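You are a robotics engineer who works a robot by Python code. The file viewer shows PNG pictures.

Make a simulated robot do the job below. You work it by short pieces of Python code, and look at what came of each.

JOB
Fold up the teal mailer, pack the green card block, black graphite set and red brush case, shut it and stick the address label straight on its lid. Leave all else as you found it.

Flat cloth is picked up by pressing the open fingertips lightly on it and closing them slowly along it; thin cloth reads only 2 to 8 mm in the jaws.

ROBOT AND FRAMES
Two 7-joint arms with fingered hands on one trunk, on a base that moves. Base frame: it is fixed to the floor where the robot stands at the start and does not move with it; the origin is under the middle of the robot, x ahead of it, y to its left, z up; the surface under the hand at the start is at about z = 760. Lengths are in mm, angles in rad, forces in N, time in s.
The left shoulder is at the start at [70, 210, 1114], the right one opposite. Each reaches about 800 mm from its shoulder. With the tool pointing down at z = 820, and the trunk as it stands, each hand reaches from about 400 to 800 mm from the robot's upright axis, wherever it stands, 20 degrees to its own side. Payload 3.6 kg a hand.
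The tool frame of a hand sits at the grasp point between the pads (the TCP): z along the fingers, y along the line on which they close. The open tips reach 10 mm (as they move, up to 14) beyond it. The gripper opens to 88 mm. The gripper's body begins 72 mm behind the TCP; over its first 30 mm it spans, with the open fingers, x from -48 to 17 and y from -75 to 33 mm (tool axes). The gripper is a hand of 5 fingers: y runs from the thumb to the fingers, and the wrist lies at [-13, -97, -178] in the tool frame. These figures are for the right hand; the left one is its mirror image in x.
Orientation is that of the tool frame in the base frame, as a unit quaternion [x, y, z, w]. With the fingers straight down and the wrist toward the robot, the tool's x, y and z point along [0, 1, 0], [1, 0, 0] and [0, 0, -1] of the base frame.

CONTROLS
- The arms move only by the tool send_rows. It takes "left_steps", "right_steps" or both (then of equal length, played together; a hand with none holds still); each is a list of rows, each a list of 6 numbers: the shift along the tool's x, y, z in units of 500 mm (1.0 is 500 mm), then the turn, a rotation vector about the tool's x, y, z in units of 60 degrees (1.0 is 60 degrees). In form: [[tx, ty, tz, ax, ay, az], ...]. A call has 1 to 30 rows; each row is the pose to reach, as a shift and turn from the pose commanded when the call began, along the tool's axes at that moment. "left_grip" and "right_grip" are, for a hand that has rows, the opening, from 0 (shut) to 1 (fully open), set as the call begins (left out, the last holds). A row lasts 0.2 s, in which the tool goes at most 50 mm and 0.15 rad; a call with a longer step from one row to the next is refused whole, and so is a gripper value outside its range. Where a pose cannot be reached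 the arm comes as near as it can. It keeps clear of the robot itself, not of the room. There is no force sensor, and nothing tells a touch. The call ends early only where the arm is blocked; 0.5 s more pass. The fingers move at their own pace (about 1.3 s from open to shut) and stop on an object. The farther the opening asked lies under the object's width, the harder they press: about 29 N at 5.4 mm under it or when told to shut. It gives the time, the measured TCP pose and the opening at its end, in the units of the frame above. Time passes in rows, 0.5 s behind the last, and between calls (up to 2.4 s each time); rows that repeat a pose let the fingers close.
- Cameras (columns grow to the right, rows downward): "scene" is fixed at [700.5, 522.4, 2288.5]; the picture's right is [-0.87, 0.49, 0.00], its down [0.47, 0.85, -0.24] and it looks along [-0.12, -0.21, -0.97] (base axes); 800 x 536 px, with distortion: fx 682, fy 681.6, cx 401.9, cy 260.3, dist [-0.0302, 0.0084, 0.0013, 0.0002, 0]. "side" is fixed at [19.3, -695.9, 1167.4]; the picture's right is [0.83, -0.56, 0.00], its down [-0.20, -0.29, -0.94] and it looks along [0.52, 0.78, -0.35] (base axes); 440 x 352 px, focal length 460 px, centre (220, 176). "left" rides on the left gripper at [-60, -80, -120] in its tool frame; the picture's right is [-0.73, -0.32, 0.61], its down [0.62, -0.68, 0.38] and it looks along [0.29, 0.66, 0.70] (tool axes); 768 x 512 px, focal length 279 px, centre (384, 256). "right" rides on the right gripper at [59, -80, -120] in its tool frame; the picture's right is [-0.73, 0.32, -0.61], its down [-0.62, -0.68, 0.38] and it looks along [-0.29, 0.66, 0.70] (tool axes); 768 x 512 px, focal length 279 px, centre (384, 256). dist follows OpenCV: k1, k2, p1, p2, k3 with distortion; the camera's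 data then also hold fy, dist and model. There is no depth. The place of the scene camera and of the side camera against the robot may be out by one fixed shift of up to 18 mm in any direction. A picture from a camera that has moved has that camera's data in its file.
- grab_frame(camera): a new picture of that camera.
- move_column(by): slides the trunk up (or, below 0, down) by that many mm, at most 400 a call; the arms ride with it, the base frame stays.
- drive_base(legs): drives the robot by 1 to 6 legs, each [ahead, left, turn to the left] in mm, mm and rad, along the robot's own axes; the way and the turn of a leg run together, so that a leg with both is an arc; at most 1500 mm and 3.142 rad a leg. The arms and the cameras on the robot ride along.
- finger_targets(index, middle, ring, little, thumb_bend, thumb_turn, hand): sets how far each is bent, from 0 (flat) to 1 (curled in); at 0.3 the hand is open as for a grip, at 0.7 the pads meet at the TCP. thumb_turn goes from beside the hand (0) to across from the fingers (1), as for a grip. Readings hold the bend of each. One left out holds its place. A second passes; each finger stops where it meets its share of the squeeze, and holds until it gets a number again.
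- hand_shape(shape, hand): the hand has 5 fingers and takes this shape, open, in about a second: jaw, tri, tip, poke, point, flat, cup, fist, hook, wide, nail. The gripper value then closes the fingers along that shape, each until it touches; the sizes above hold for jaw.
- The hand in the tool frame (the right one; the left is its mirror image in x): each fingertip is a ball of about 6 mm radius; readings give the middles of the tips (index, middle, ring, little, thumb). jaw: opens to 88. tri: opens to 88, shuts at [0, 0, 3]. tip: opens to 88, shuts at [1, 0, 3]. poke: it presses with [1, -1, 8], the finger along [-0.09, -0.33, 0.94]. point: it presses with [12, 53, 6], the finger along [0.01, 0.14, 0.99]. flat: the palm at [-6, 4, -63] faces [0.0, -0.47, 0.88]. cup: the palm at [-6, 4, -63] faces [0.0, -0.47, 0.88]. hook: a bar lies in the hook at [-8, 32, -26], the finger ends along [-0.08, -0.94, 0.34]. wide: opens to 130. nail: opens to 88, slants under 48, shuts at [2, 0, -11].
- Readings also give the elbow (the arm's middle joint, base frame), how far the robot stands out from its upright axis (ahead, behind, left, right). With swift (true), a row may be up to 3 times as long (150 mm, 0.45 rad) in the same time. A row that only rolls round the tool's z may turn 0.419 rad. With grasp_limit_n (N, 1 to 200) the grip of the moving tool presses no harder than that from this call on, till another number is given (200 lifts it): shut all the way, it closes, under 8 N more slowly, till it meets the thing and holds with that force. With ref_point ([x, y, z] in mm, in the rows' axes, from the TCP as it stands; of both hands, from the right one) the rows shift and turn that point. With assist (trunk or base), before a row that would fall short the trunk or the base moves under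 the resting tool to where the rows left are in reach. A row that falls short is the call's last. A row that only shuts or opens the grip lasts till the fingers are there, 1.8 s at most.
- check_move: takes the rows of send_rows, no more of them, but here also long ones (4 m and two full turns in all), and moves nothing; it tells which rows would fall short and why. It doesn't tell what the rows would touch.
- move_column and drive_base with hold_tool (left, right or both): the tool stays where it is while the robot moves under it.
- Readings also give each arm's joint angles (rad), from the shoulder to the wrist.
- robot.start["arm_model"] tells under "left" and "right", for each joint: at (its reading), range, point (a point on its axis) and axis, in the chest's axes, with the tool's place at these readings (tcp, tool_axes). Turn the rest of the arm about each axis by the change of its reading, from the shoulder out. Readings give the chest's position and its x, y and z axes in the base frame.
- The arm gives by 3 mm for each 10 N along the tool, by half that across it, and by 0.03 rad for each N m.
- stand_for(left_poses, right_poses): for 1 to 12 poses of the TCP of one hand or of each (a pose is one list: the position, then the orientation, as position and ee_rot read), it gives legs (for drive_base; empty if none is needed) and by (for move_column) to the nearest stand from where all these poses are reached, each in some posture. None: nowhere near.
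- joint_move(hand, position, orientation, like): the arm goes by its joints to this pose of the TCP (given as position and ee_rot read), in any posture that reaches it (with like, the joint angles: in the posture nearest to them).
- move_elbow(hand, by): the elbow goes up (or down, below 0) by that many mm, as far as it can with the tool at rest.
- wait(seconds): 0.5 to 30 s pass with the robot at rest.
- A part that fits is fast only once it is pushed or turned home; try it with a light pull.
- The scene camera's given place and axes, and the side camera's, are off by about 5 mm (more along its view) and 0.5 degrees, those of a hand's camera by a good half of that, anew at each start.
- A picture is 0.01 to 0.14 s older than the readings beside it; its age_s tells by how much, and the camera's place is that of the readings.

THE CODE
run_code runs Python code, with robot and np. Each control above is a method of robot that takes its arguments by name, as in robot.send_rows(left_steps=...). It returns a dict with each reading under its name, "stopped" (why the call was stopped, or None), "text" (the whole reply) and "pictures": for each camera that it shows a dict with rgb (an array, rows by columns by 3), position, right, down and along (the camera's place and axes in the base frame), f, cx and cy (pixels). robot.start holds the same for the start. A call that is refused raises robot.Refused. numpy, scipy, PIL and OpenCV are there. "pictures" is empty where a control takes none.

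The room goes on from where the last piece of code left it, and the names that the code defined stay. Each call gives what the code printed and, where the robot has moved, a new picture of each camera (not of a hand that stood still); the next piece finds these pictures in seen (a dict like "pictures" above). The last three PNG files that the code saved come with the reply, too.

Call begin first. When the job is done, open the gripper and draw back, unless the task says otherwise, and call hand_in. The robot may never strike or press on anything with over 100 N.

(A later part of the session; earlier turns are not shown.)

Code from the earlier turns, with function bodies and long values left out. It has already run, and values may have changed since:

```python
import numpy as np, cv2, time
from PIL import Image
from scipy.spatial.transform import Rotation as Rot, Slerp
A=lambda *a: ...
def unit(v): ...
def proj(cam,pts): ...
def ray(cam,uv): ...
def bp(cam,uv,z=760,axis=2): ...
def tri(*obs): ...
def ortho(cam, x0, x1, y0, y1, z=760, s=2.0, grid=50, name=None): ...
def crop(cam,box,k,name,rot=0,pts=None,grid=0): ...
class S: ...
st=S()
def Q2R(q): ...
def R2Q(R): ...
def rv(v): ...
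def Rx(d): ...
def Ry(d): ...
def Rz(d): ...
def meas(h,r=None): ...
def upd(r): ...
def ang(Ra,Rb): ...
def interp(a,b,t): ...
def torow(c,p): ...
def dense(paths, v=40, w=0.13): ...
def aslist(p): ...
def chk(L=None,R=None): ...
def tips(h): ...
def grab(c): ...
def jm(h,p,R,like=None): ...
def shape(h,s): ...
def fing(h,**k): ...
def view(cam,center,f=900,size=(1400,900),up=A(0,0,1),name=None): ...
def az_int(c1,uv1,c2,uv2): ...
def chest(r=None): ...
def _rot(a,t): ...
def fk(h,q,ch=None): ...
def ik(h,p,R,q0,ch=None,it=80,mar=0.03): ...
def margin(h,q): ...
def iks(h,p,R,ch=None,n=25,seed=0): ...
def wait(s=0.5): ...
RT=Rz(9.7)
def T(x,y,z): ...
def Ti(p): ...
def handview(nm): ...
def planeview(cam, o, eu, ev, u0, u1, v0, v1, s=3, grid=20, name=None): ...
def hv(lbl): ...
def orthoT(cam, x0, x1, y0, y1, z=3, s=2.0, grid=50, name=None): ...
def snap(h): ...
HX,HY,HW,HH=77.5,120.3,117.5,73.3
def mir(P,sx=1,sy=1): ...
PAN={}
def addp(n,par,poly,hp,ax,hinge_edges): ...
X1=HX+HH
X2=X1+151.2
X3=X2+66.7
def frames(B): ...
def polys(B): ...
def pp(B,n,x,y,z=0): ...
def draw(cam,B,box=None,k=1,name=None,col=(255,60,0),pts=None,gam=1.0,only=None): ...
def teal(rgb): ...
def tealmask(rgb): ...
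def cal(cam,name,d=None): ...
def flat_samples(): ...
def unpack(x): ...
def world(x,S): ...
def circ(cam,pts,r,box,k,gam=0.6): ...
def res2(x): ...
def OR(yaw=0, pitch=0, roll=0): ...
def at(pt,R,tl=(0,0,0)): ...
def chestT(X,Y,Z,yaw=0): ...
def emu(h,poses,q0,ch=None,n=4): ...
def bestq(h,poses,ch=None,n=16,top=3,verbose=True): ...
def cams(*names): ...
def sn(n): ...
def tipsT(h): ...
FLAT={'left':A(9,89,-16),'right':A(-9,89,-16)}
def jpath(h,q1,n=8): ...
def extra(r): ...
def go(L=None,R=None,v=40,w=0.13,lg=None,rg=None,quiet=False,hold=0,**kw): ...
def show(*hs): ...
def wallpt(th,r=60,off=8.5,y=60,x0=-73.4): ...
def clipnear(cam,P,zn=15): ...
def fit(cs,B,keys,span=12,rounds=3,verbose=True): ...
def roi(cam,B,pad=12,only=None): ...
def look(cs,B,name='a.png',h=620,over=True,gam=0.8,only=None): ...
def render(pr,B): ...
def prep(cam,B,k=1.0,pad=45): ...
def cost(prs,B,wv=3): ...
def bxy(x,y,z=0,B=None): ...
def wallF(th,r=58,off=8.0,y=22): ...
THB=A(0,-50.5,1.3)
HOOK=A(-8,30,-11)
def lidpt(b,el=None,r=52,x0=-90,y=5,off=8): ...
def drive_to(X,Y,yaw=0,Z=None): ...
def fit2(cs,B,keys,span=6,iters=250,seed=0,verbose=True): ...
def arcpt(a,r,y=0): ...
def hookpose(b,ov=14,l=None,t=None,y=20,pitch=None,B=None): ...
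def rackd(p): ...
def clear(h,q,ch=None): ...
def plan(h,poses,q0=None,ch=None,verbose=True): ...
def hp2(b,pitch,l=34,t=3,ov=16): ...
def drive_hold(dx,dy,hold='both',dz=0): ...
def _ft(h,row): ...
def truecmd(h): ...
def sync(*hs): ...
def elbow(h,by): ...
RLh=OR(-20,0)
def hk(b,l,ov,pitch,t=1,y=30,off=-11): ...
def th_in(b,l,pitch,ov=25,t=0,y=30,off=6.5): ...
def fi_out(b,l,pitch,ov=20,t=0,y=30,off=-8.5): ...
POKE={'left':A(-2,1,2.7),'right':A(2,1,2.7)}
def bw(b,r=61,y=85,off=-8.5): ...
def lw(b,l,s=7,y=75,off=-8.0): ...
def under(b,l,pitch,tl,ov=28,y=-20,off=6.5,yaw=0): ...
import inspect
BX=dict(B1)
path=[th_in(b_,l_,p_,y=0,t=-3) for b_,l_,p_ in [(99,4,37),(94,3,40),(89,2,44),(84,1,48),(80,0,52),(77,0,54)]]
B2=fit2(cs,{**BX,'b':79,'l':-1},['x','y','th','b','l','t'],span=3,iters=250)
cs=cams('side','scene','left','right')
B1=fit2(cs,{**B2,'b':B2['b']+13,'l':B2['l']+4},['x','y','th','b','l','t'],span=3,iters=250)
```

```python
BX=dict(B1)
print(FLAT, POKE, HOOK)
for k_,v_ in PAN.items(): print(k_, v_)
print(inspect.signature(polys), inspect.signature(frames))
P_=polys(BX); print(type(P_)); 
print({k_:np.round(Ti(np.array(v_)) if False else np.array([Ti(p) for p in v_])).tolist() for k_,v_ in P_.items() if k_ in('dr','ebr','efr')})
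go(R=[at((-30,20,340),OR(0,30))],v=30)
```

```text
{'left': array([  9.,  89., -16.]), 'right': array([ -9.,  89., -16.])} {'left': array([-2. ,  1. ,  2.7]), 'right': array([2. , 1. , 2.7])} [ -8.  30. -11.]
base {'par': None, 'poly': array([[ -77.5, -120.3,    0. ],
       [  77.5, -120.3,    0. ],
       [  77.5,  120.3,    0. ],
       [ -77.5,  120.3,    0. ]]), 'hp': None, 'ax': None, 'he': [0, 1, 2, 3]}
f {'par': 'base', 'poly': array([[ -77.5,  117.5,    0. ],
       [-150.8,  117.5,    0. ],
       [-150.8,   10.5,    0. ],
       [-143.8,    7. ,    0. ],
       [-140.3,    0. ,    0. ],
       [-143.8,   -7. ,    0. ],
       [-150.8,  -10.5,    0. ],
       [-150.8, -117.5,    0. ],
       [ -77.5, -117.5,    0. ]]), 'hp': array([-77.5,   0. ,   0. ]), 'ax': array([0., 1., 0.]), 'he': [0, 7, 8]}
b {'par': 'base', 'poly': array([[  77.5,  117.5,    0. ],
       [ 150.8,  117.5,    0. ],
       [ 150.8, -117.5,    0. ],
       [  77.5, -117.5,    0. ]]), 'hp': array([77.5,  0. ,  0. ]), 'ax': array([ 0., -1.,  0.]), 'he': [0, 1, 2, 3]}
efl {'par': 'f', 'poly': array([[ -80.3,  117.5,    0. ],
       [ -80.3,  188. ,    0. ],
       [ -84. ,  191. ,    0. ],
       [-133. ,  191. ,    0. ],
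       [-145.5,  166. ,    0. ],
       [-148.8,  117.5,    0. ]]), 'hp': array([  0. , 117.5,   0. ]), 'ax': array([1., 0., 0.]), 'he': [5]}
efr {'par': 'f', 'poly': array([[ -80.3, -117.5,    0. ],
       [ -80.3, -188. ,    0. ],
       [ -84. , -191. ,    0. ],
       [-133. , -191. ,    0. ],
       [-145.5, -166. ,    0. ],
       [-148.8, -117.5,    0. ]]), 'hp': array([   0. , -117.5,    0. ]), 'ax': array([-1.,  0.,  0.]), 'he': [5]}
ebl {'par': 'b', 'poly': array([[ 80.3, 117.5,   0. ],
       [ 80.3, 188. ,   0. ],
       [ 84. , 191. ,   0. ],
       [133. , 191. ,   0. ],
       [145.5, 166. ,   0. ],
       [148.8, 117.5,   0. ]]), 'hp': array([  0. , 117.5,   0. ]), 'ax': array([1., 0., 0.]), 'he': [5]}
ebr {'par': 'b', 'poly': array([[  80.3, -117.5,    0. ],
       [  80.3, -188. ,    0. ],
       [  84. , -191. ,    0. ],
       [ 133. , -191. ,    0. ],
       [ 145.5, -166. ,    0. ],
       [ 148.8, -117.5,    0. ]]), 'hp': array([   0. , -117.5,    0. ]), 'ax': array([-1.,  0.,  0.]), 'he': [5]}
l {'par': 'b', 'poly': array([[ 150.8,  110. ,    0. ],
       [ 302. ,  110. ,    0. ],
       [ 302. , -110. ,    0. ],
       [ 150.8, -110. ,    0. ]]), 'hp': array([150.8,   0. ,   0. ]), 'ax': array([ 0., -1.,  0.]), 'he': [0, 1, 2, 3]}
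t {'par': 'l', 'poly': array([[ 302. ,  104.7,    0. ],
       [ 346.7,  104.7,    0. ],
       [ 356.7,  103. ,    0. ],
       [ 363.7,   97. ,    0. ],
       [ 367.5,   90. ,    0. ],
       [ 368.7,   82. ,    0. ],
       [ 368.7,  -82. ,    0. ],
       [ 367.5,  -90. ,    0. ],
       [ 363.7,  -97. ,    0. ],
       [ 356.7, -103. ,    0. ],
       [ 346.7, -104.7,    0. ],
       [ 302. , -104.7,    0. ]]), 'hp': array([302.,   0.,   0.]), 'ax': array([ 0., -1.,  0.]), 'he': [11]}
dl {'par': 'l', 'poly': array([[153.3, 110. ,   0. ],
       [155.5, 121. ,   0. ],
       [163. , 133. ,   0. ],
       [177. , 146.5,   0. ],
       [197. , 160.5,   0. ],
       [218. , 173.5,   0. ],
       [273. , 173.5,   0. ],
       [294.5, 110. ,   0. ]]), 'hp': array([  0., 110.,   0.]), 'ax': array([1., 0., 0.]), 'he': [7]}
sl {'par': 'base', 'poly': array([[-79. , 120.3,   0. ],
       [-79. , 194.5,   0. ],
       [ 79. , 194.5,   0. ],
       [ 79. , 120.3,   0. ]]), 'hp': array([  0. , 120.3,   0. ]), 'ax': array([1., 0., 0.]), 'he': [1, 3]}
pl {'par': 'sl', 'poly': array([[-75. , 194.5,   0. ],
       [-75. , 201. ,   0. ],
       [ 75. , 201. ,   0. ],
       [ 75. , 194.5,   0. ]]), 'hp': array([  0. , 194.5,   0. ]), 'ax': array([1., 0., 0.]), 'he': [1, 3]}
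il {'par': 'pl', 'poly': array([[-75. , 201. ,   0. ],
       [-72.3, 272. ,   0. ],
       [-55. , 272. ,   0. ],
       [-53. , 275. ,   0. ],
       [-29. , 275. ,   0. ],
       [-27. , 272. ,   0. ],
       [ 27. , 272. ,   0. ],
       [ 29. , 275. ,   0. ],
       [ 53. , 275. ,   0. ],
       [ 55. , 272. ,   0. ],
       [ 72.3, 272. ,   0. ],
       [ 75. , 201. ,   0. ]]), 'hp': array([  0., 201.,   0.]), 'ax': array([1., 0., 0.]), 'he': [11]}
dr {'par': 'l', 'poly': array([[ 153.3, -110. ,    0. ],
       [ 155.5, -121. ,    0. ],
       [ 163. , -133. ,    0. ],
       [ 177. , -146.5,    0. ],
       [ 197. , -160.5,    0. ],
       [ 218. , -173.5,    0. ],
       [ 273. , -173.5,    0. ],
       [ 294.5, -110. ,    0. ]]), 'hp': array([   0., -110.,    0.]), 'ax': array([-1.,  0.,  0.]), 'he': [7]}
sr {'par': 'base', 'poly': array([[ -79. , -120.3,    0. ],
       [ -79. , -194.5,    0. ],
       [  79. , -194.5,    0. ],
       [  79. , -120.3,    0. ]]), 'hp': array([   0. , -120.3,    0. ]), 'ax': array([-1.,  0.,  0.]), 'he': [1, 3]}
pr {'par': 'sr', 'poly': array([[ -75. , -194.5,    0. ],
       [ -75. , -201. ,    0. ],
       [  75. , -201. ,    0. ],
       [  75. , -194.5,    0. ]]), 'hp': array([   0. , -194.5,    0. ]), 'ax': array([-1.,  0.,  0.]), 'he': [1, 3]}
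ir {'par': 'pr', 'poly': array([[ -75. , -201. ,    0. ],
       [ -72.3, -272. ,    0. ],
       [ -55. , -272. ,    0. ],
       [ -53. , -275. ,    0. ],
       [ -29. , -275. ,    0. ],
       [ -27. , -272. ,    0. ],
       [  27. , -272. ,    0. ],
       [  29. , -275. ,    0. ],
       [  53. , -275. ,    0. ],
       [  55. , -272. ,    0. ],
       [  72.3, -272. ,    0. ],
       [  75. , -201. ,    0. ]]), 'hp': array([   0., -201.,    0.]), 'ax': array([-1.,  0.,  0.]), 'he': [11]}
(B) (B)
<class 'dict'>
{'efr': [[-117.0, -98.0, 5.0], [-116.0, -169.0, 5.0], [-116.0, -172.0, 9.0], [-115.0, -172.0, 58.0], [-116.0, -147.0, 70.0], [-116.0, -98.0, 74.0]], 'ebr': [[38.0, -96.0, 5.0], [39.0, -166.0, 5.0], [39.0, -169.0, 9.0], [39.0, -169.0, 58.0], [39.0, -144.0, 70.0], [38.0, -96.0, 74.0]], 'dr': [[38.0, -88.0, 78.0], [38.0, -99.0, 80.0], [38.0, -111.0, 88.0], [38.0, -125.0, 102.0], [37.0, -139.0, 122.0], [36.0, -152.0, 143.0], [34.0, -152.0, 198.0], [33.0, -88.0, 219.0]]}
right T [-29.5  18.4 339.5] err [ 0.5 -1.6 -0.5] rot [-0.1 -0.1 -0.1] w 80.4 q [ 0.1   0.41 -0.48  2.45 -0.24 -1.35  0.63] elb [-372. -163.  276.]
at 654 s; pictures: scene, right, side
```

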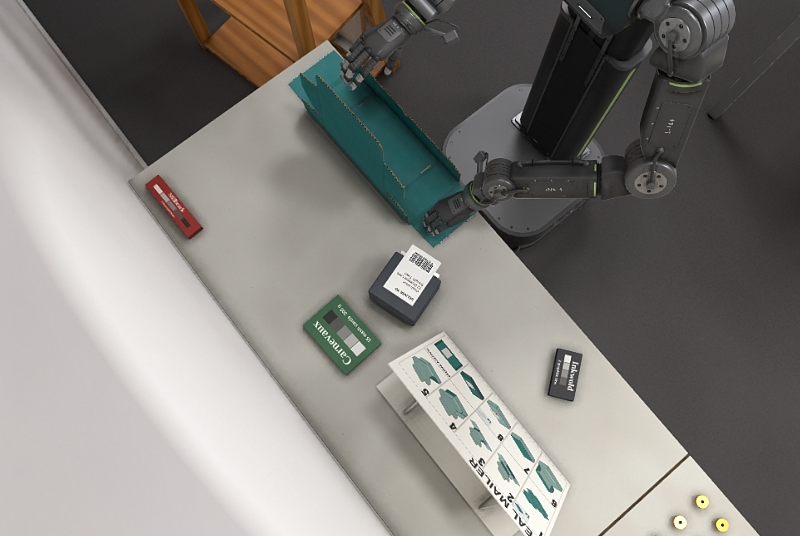

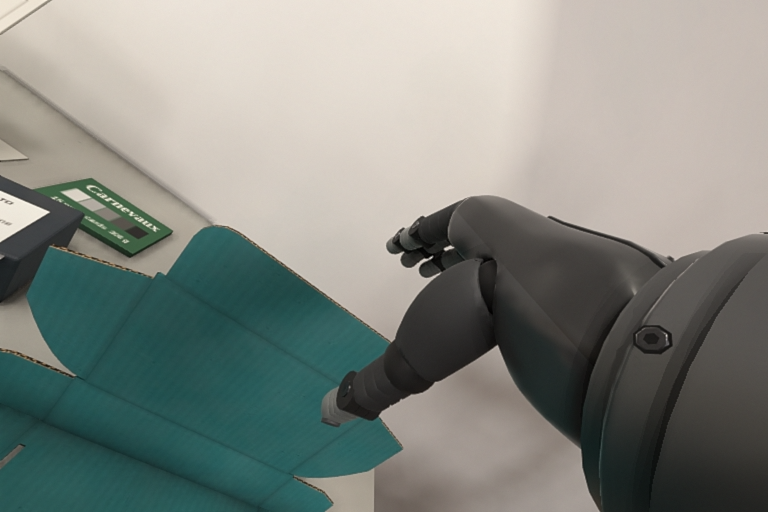

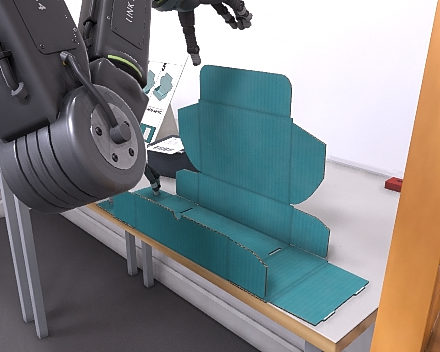

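```python
pth=[at((-110,0,330),OR(0,30)),at((-120,-80,230),OR(0,15)),at((-120,-120,170),OR(0,0))]
plan('right',pth); go(R=pth,v=40)
fing('right',index=.5,middle=.5,ring=.5,little=.5,thumb_bend=0,thumb_turn=0); wait(1.5)
print(tips('right'))
print({k_:v_ for k_,v_ in st.last.items() if 'right' in k_})
```

```text
right err 45.0/1.6 margins [0.72 0.83 2.09 0.   2.44 0.1  2.3 ] rack 125 end q [-0.34  0.82 -0.16  2.26  0.31 -1.11  0.65] elb [-472. -276.  349.]
Traceback (most recent call last):
  File "code86", line 2, in <module>
    plan('right',pth); go(R=pth,v=40)
                       ~~^^^^^^^^^^^^
  File "code25", line 20, in go
    raise RuntimeError('not sent (rows %d..%d of %d): '%(i,j,N)+c.split('fingertips at')[0])
RuntimeError: not sent (rows 0..10 of 10): right hand would fall short: row 1, 2, 3, 4, 5, 6, 7 (row 1: joint 4 at its end (1 is at the shoulder); short by 8.0 mm and 0.0 rad; another posture of the arm reaches the last pose; with assist the robot looks for a place from which the rows are in reach)
right
at 656 s; pictures: scene, side
```

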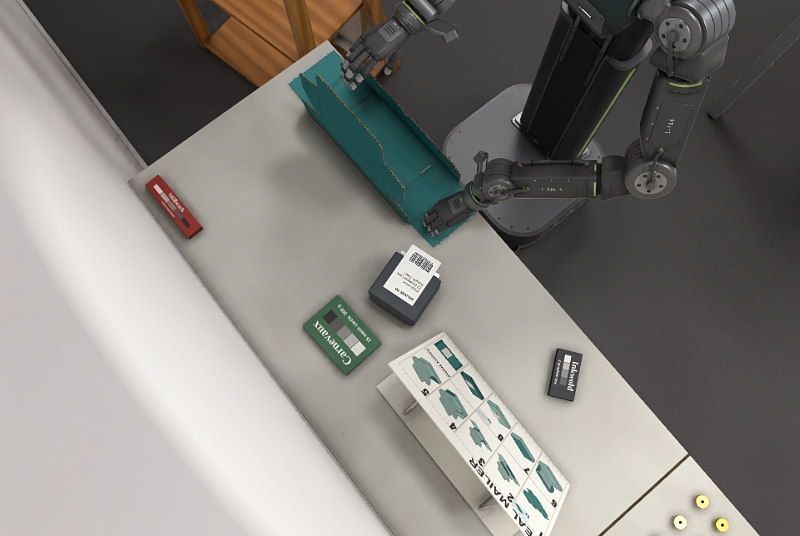

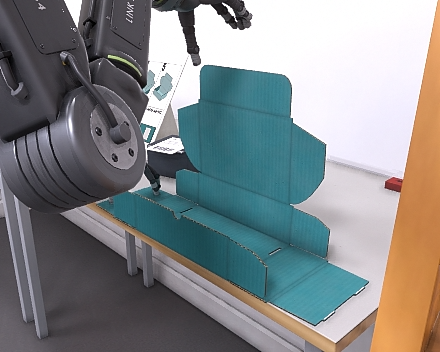

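```python
pth=[at((-30,-90,335),OR(0,35)),at((-70,-130,270),OR(0,25)),at((-100,-140,170),OR(0,5))]
plan('right',pth); print(chk(R=pth))
```

```text
right err 0.0/0.0 margins [0.72 0.98 2.26 0.04 2.58 0.23 2.24] rack 109 end q [-0.35  0.89 -0.15  2.2   0.29 -0.95  0.71] elb [-469. -290.  365.]
every row is in reach
right fingertips at the last pose, as now bent (base frame): [[454.0, -231.0, 932.0], [456.0, -244.0, 930.0], [458.0, -258.0, 934.0], [456.0, -272.0, 950.0], [356.0, -252.0, 924.0]]
at 658 s; pictures: scene, side
```

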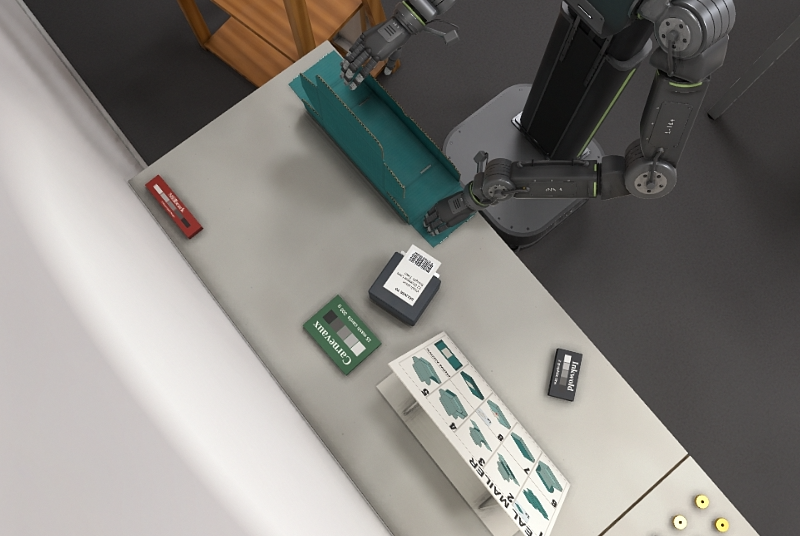

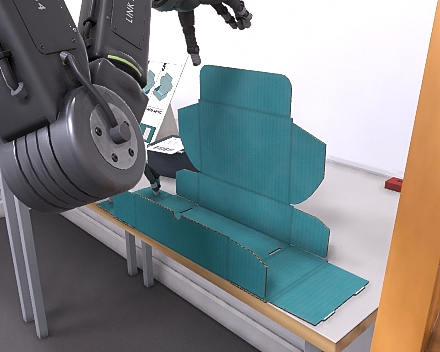

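```python
go(R=pth,v=40)
fing('right',index=.5,middle=.5,ring=.5,little=.5,thumb_bend=0,thumb_turn=0); wait(1.5)
print(tips('right'))
print({k_:v_ for k_,v_ in st.last.items() if 'right' in k_})
```

```text
right T [ -98.7 -141.5  169.2] err [ 1.3 -1.5 -0.8] rot [ 0.  -0.4  0.1] w 80.4 q [-0.36  0.9  -0.14  2.19  0.29 -0.93  0.7 ] elb [-469. -289.  369.]
[[ 434.69 -235.29  927.07]
 [ 437.4  -248.62  928.22]
 [ 438.89 -262.77  932.06]
 [ 448.21 -275.66  943.36]
 [ 347.41 -164.29 1000.4 ]]
{'right_position': [407.9, -244.7, 929.1], 'right_ee_rot': [0.643, 0.764, 0.035, 0.03], 'right_grip_width': 118.5, 'right_shape': 'fingers', 'right_bend': [0.5, 0.5, 0.5, 0.43, 0.0, 0.07], 'right_fingertips': [[4.7, 27.7, 4.6], [-8.9, 28.2, 3.5], [-23.1, 27.6, -0.4], [-37.4, 35.6, -11.0], [89.5, -39.1, -75.3]], 'right_joint angles': [-0.363, 0.897, -0.141, 2.192, 0.286, -0.932, 0.705], 'right_elbow': [66.6, -453.2, 1129.0], "right joints allow a turn about the tool's z of": [0.873, -0.698], 'right hand out of reach, approached as far as the arm can': 'row 4 (row 4: joint 5 at its end (1 is at the shoulder); short by 27.0 mm and 0.07 rad)'}
at 666 s; pictures: scene, right, side
```

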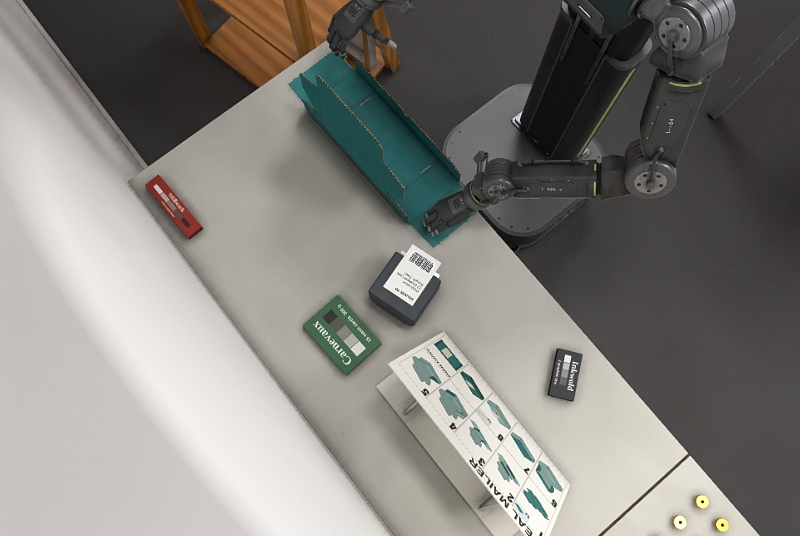

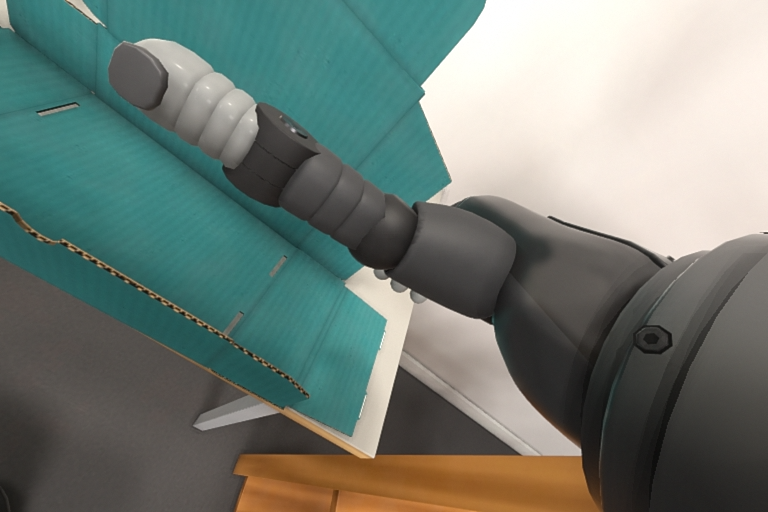

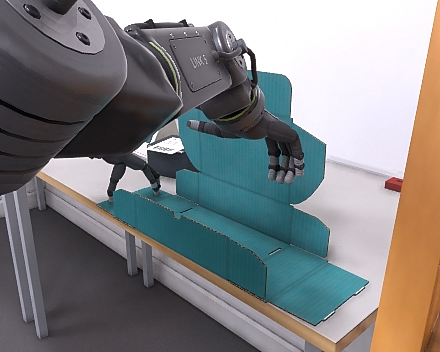

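```python
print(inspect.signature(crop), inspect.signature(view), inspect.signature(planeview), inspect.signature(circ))
cs=cams('side','scene')
p,R=meas('right')
def toolgrid(c,p,R,x,name,sc=6,ys=(-110,70),zs=(-150,20)):
    yy,zz=np.meshgrid(np.arange(ys[0],ys[1],1/sc*1.0),np.arange(zs[0],zs[1],1/sc*1.0))
    Pw=p+ (np.stack([np.full_like(yy,x),yy,zz],-1)@R.T)
    uv=proj(c,Pw.reshape(-1,3)).reshape(*yy.shape,2).astype(np.float32)
    im=cv2.remap(c['rgb'],uv[...,0],uv[...,1],cv2.INTER_CUBIC)
    im=(255*(im/255.)**0.6).astype(np.uint8).copy()
    for y in range(ys[0]//10*10,ys[1],10):
        for z in range(zs[0]//10*10,zs[1],10):
            cv2.circle(im,(int((y-ys[0])*sc),int((z-zs[0])*sc)),3 if (y%50==0 and z%50==0) else 1,(255,0,0) if (y or z) else (0,255,0),-1)
    return im
Image.fromarray(np.hstack([toolgrid(cs[0],p,R,4.7,'',4,(-60,100)),toolgrid(cs[0],p,R,-23,'',4,(-60,100))])).save('a.png')
```

```text
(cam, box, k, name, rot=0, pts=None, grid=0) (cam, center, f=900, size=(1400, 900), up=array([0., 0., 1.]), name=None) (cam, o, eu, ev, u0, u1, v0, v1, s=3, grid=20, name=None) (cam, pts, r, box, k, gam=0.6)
at 668 s; pictures: a.png
```

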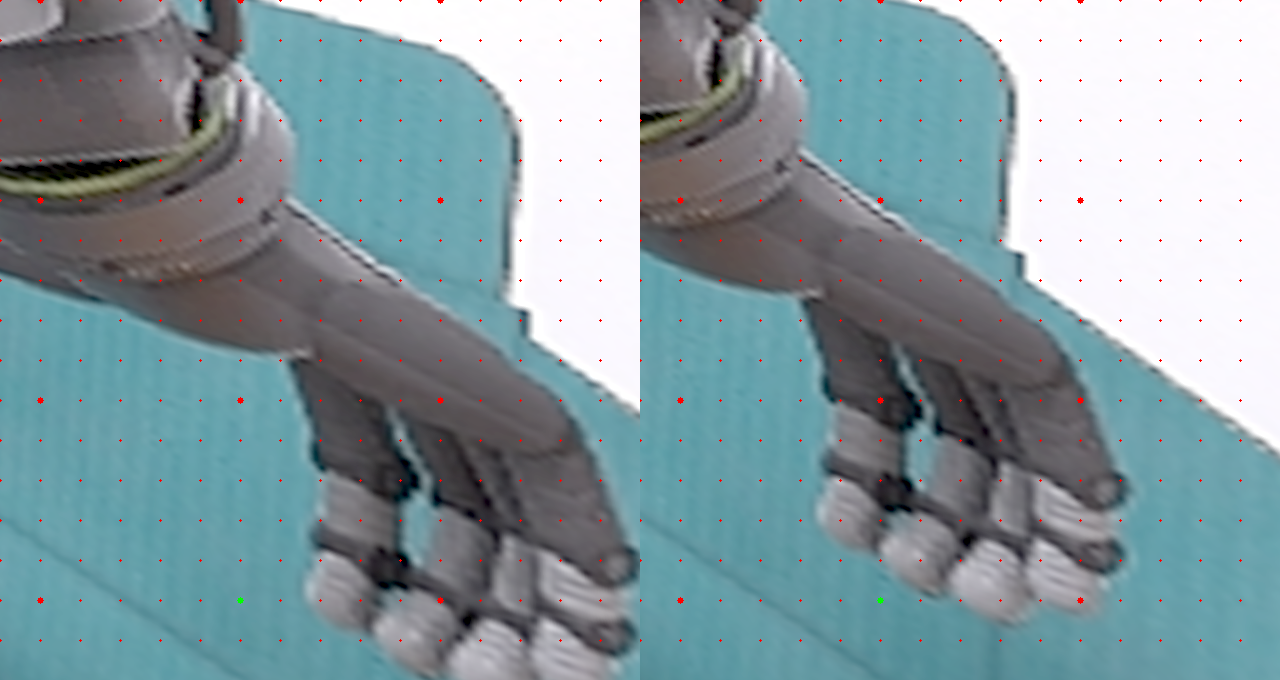

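```python
IDX={'right':A(4.7,27.7,4.6),'left':A(-4.7,27.7,4.6)}
def earpose(nm,a,r=60,off=-8.3,z=18,lean=8,yaw=0,dz=0,B=None):
    B=dict(B or BX); B[nm]=a; fb=1 if nm[1]=='b' else -1; s=1 if nm[2]=='l' else -1
    h='left' if s>0 else 'right'
    B['f']=90;B['b']=90
    pt=Ti(pp(B,nm,fb*(77.5+z-2.5),s*(117.5+r),off))+A(0,0,dz)
    ar=np.radians(a); n=Rz(B['th'])@A(fb*np.cos(ar),s*np.sin(ar),0)
    ax=RT@np.cross(A(0,0,1),n)
    R=Rot.from_rotvec(ax*np.radians(lean)).as_matrix()@OR(B['th']+yaw,0)
    return at(pt,R,IDX[h])
for a in (0,45,90,130):
    ps=earpose('efr',a); print(a,Ti(ps[0]+ps[1]@IDX['right']), RT.T@ps[1][:,2])
RLb=OR(-55,0)
lp=[at(bxy(-2,236,35),RLh),at(bxy(-8,150,40),OR(-40,0)),at(bxy(-10,75,35),RLb),at(bxy(-10,75,5),RLb)]
plan('left',lp)
pth=[earpose('efr',0,off=-30,dz=90),earpose('efr',0,off=-25)]+[earpose('efr',a) for a in range(0,131,10)]
plan('right',pth); print(chk(L=lp)); print(chk(R=pth))
```

```text
0 [-124.18 -158.18   18.  ] [ 0.14  0.   -0.99]
45 [ -79.49 -145.83   18.  ] [ 0.1   0.1  -0.99]
90 [ -56.63 -105.5    18.  ] [-0.    0.14 -0.99]
130 [-65.92 -65.12  18.  ] [-0.09  0.11 -0.99]
left err 0.0/0.0 margins [1.39 0.59 1.29 0.92 2.27 0.6  2.38] rack 999 end q [ 0.55  0.18 -1.28  1.15  0.59 -0.58  0.05] elb [-257.  395.  305.]
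right err 0.0/0.0 margins [0.43 1.06 2.01 0.34 2.53 0.62 2.25] rack 112 end q [-0.06  0.66 -0.55  1.7   0.27 -0.79  0.69] elb [-418. -230.  308.]
every row is in reach
left fingertips at the last pose, as now bent (base frame): [[443.0, -41.0, 763.0], [454.0, -32.0, 762.0], [465.0, -23.0, 765.0], [472.0, -12.0, 781.0], [379.0, 29.0, 765.0]]
every row is in reach
right fingertips at the last pose, as now bent (base frame): [[427.0, -164.0, 778.0], [429.0, -178.0, 778.0], [432.0, -192.0, 779.0], [437.0, -205.0, 788.0], [355.0, -101.0, 871.0]]
at 670 s; pictures: scene, side
```

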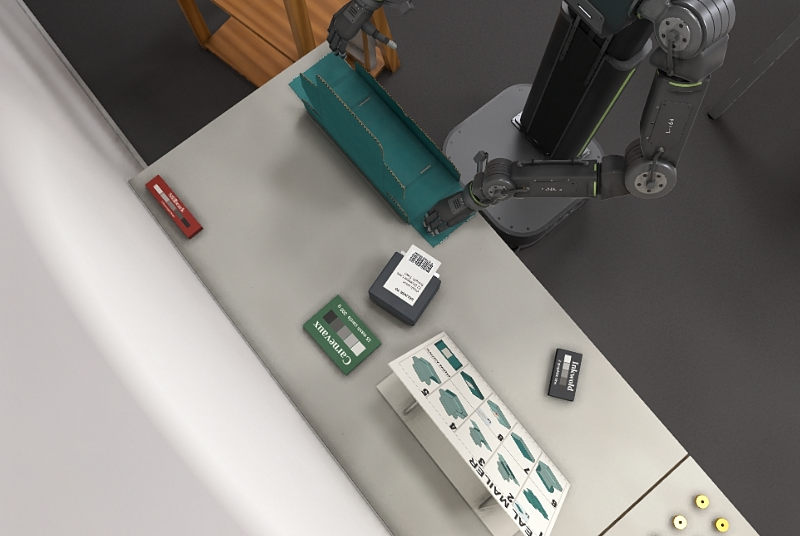

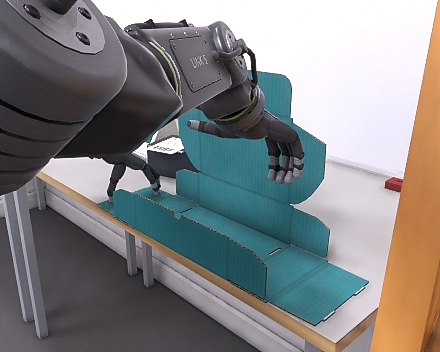

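```python
go(L=lp[:3],v=35); go(L=lp[3:],v=12)
go(R=pth[:2],v=30)
cs=cams('side','scene','left','right'); B1=fit2(cs,BX,['x','y','th','b','f'],span=2,iters=150); look(cs,B1)
```

```text
left T [-53.8  95.5  34.5] err [-1.7  0.1 -0.5] rot [ 0.3  0.1 -0. ] w 85.7 q [ 0.55  0.23 -1.24  1.31  0.54 -0.69  0.11] elb [-256.  412.  306.]
left T [-51.8  93.8   9.9] err [ 0.2 -1.6  4.9] rot [-0.7 -0.9  0.1] w 84.1 q [ 0.53  0.19 -1.25  1.18  0.55 -0.58  0.06] elb [-261.  400.  302.]
right T [-168.2 -167.5   18.7] err [ 0.7 -3.9 -0. ] rot [-0.  -0.1 -0. ] w 118.5 q [-0.55  0.65 -0.16  1.77 -0.01 -0.38  0.66] elb [-530. -234.  335.]
{'x': -41.0, 'y': 20.5, 'th': 0.8, 'b': 90.1, 'f': 90.2} 6477
at 679 s; pictures: scene, right, left, side, a.png
```

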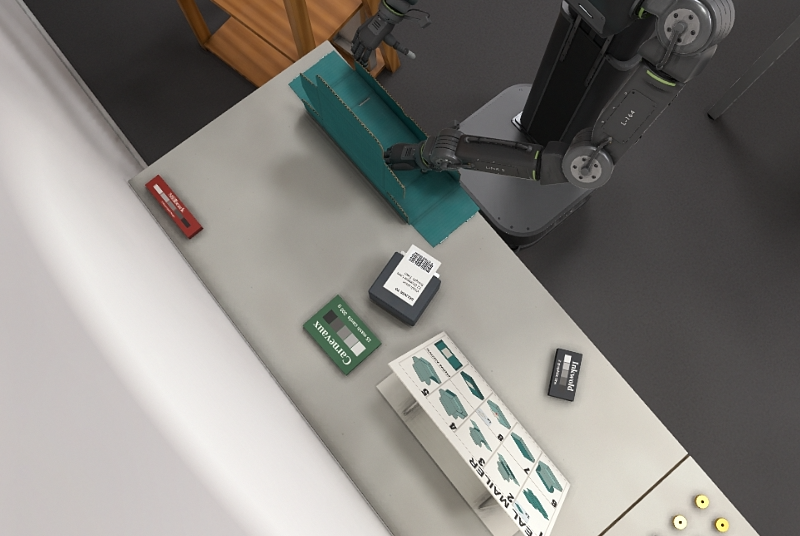

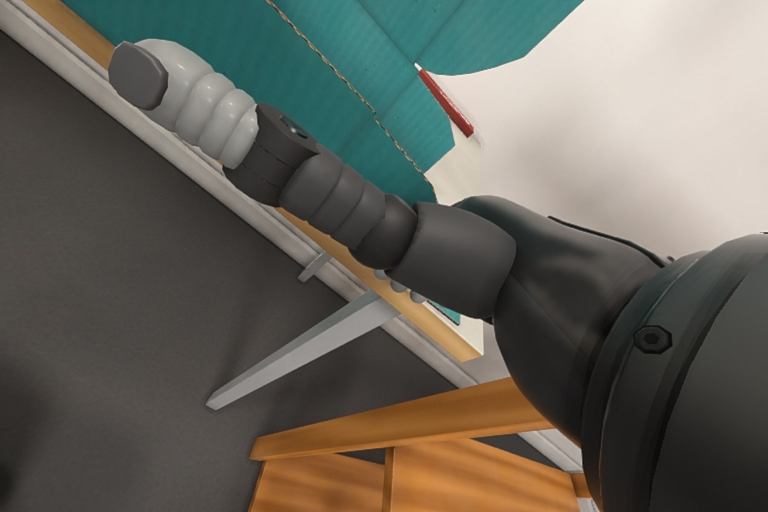

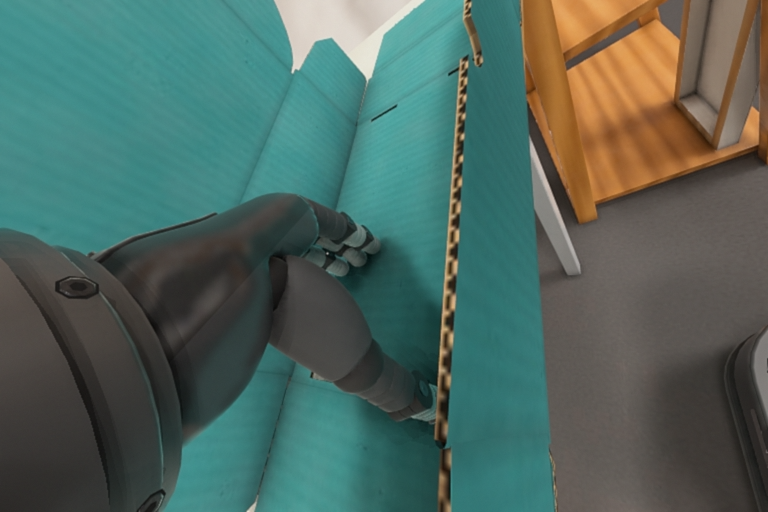

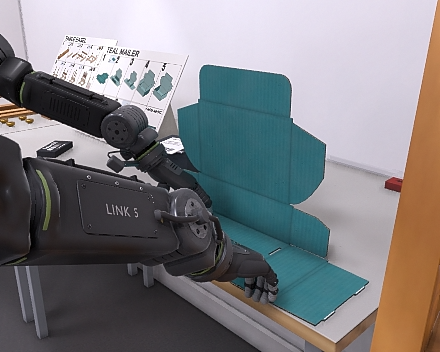

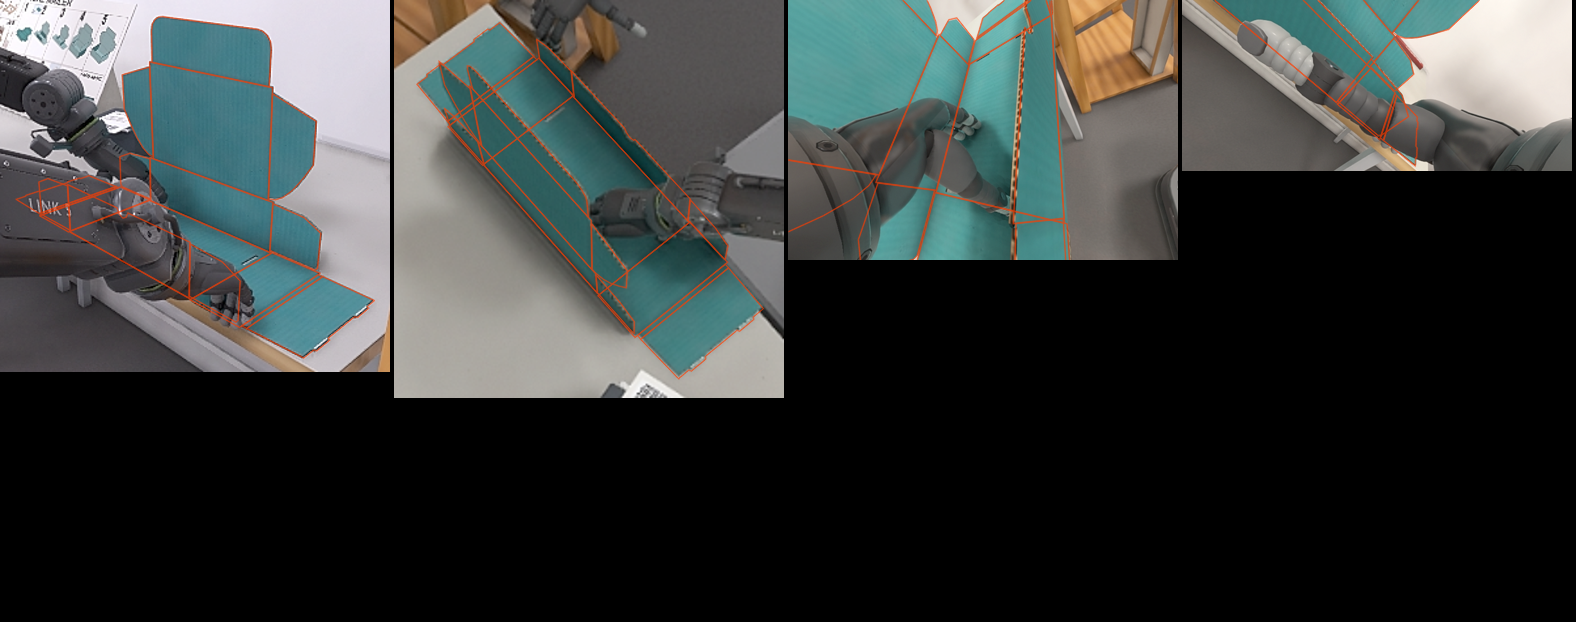

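```python
go(R=[earpose('efr',a) for a in range(0,71,10)],v=14)
cs=cams('side','scene','left','right'); B1=fit2(cs,{**BX,'efr':68},['x','y','th','f','efr'],span=3,iters=200); look(cs,B1)
```

```text
right T [ -91.9 -132.2   19.8] err [-1.3 -1.  -0.8] rot [-0.1 -0.2 -0.2] w 118.0 q [-0.17  0.76 -0.46  1.64  0.29 -0.49  0.68] elb [-438. -254.  329.]
{'x': -37.0, 'y': 20.5, 'th': 2.6, 'f': 93.5, 'efr': 68.8} 6906
at 685 s; pictures: scene, right, side, a.png
```

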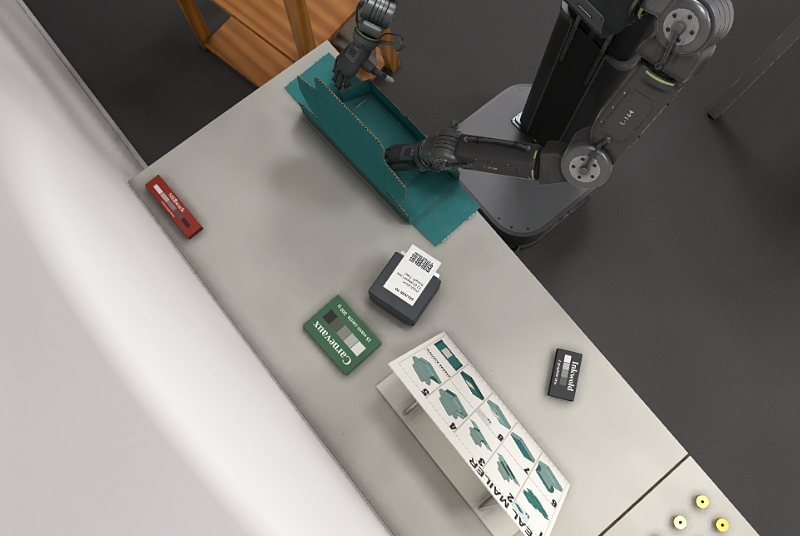

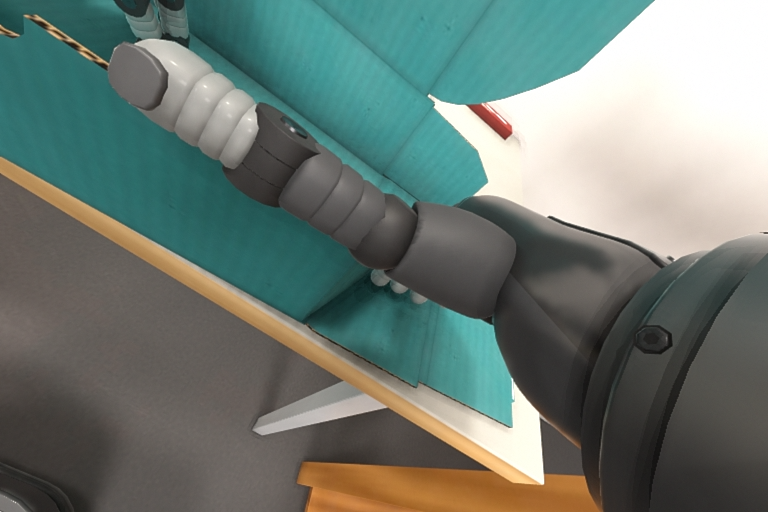

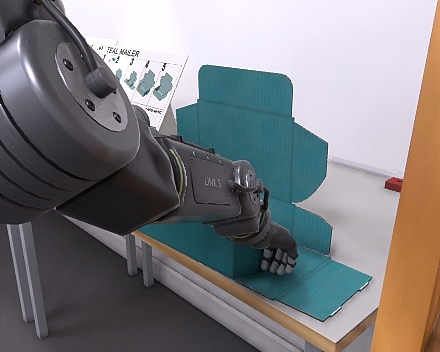

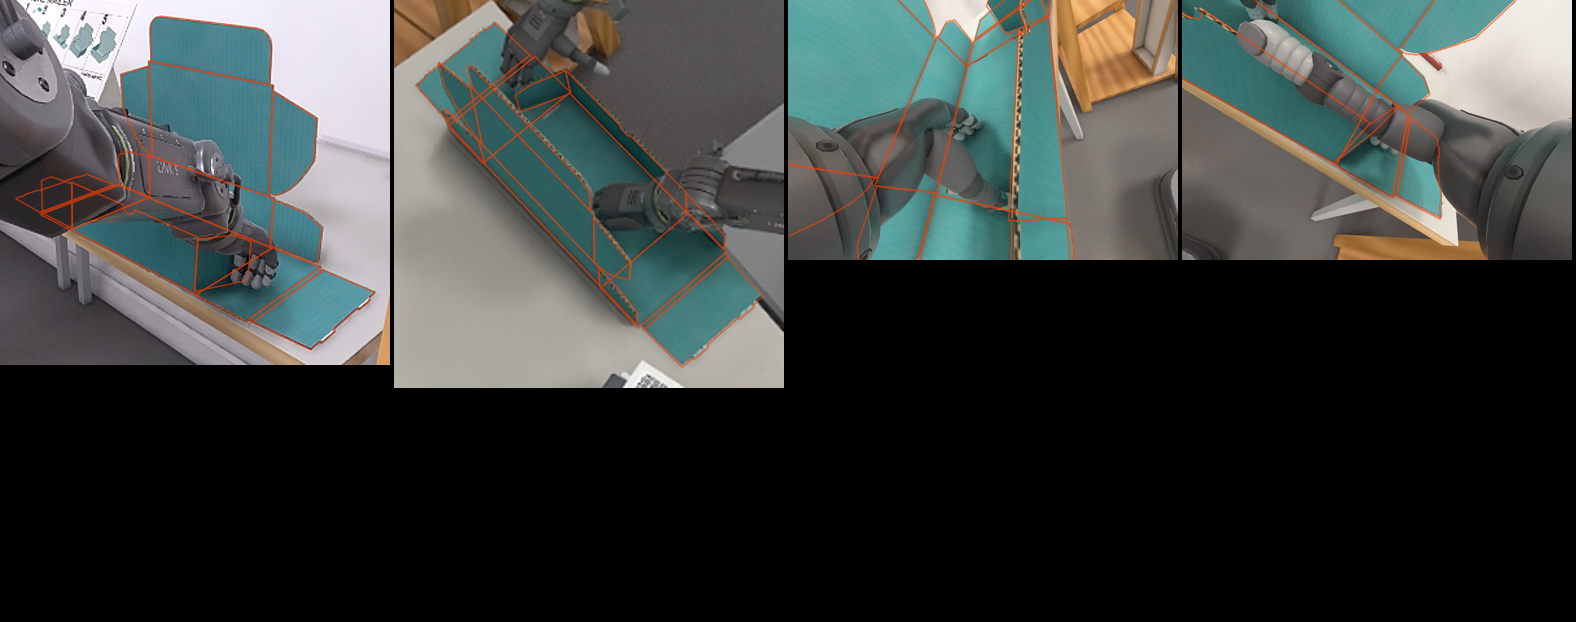

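```python
for k_ in ('x','y','th'): BX[k_]=B1[k_]
p,R=st.cmd['left']; go(L=[(p+A(0,0,-2),R)],v=10,quiet=True)
go(R=[earpose('efr',a) for a in range(80,121,10)],v=14)
cs=cams('side','scene','left','right'); B1=fit2(cs,{**BX,'efr':120},['x','y','th','f','efr'],span=3,iters=200); look(cs,B1)
```

```text
right T [-82.3 -80.1  24.4] err [-1.1  1.5  0.5] rot [ 0.2 -0.2 -0.3] w 117.9 q [-0.03  0.69 -0.56  1.67  0.33 -0.72  0.65] elb [-409. -237.  315.]
{'x': -36.6, 'y': 20.8, 'th': 2.5, 'f': 92.4, 'efr': 123.2} 7821
at 690 s; pictures: scene, right, side, a.png
```

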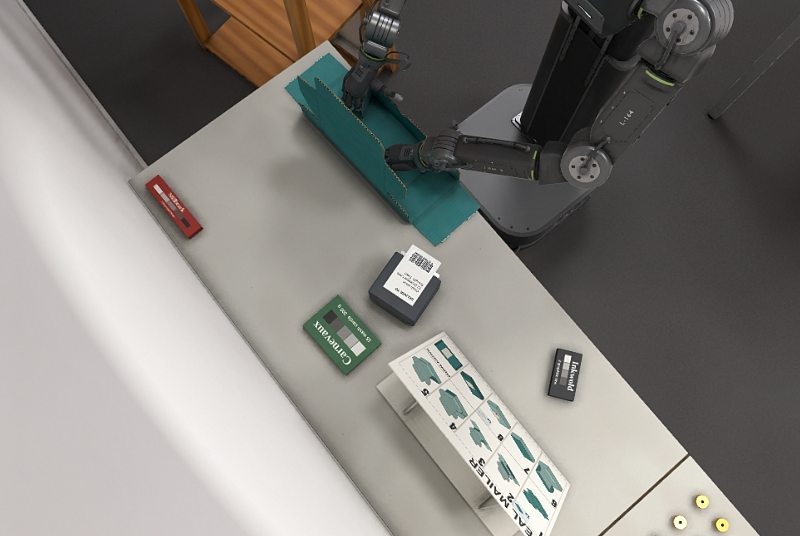

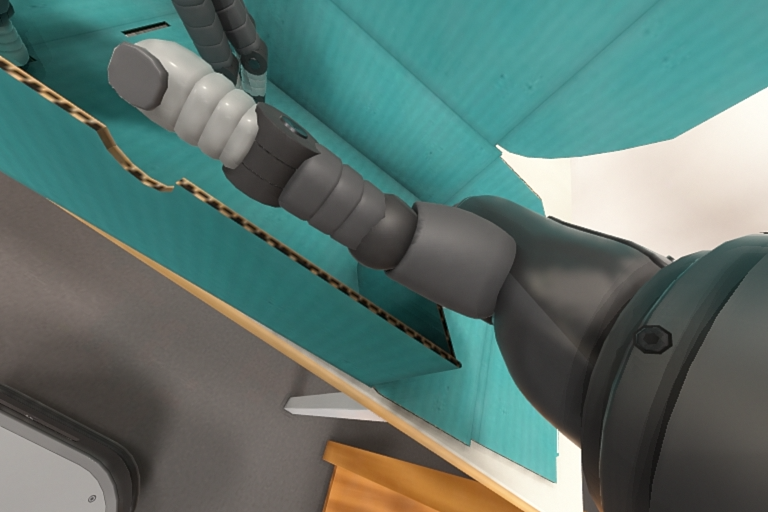

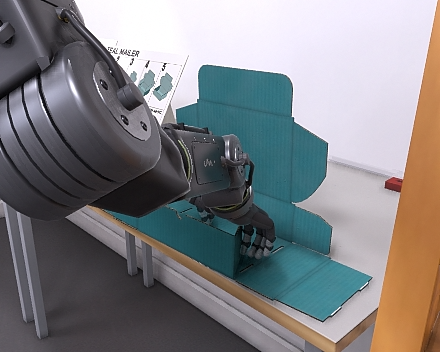

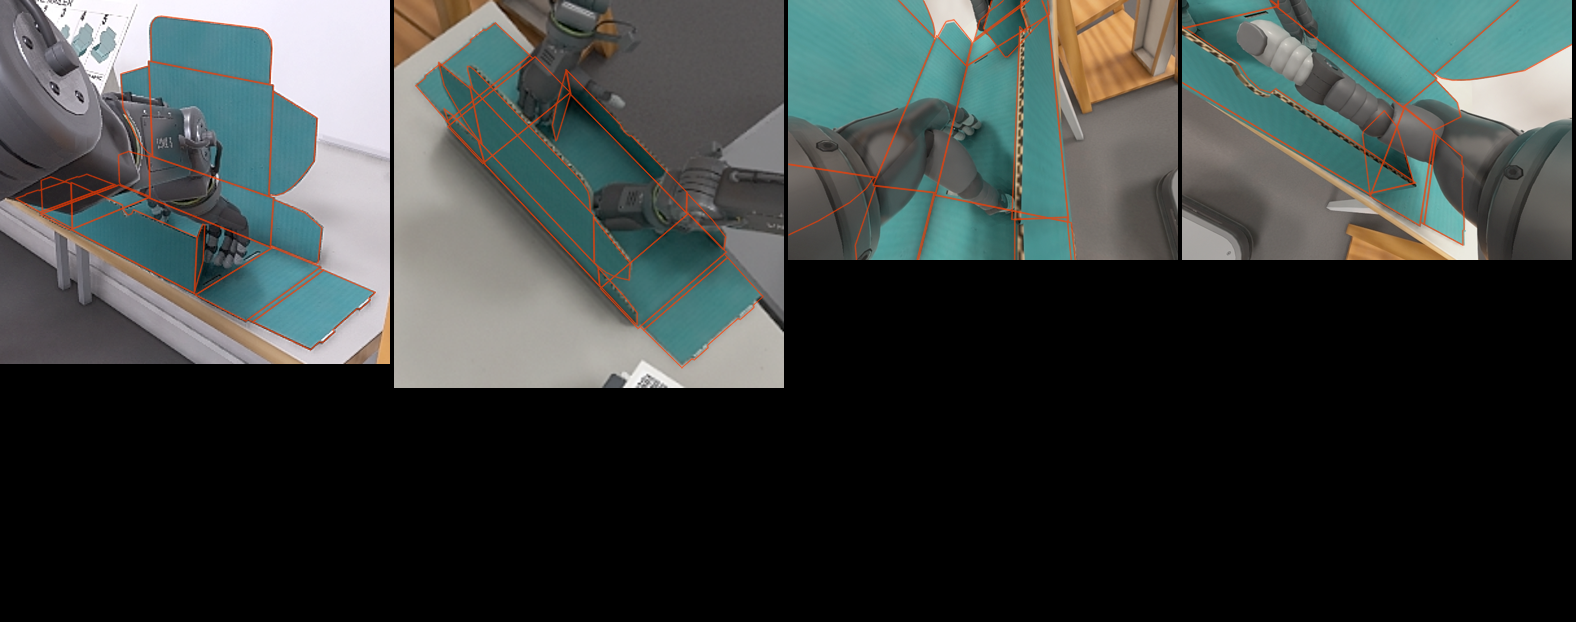

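```python
go(R=[earpose('efr',126)],v=10,quiet=True)
go(R=[earpose('efr',a) for a in (115,100,85,70)]+[earpose('efr',60,off=-15)],v=18)
cs=cams('side','scene','left','right'); B1=fit2(cs,{**BX,'efr':85},['x','y','th','f','efr'],span=4,iters=250); look(cs,B1)
```

```text
right T [ -89.5 -148.    18.6] err [ 0.9 -0.4 -1.5] rot [0.2 0.1 0.1] w 117.9 q [-0.16  0.8  -0.47  1.61  0.35 -0.41  0.63] elb [-436. -264.  336.]
{'x': -36.3, 'y': 21.0, 'th': 2.4, 'f': 91.5, 'efr': 82.8} 7652
at 694 s; pictures: scene, right, side, a.png
```

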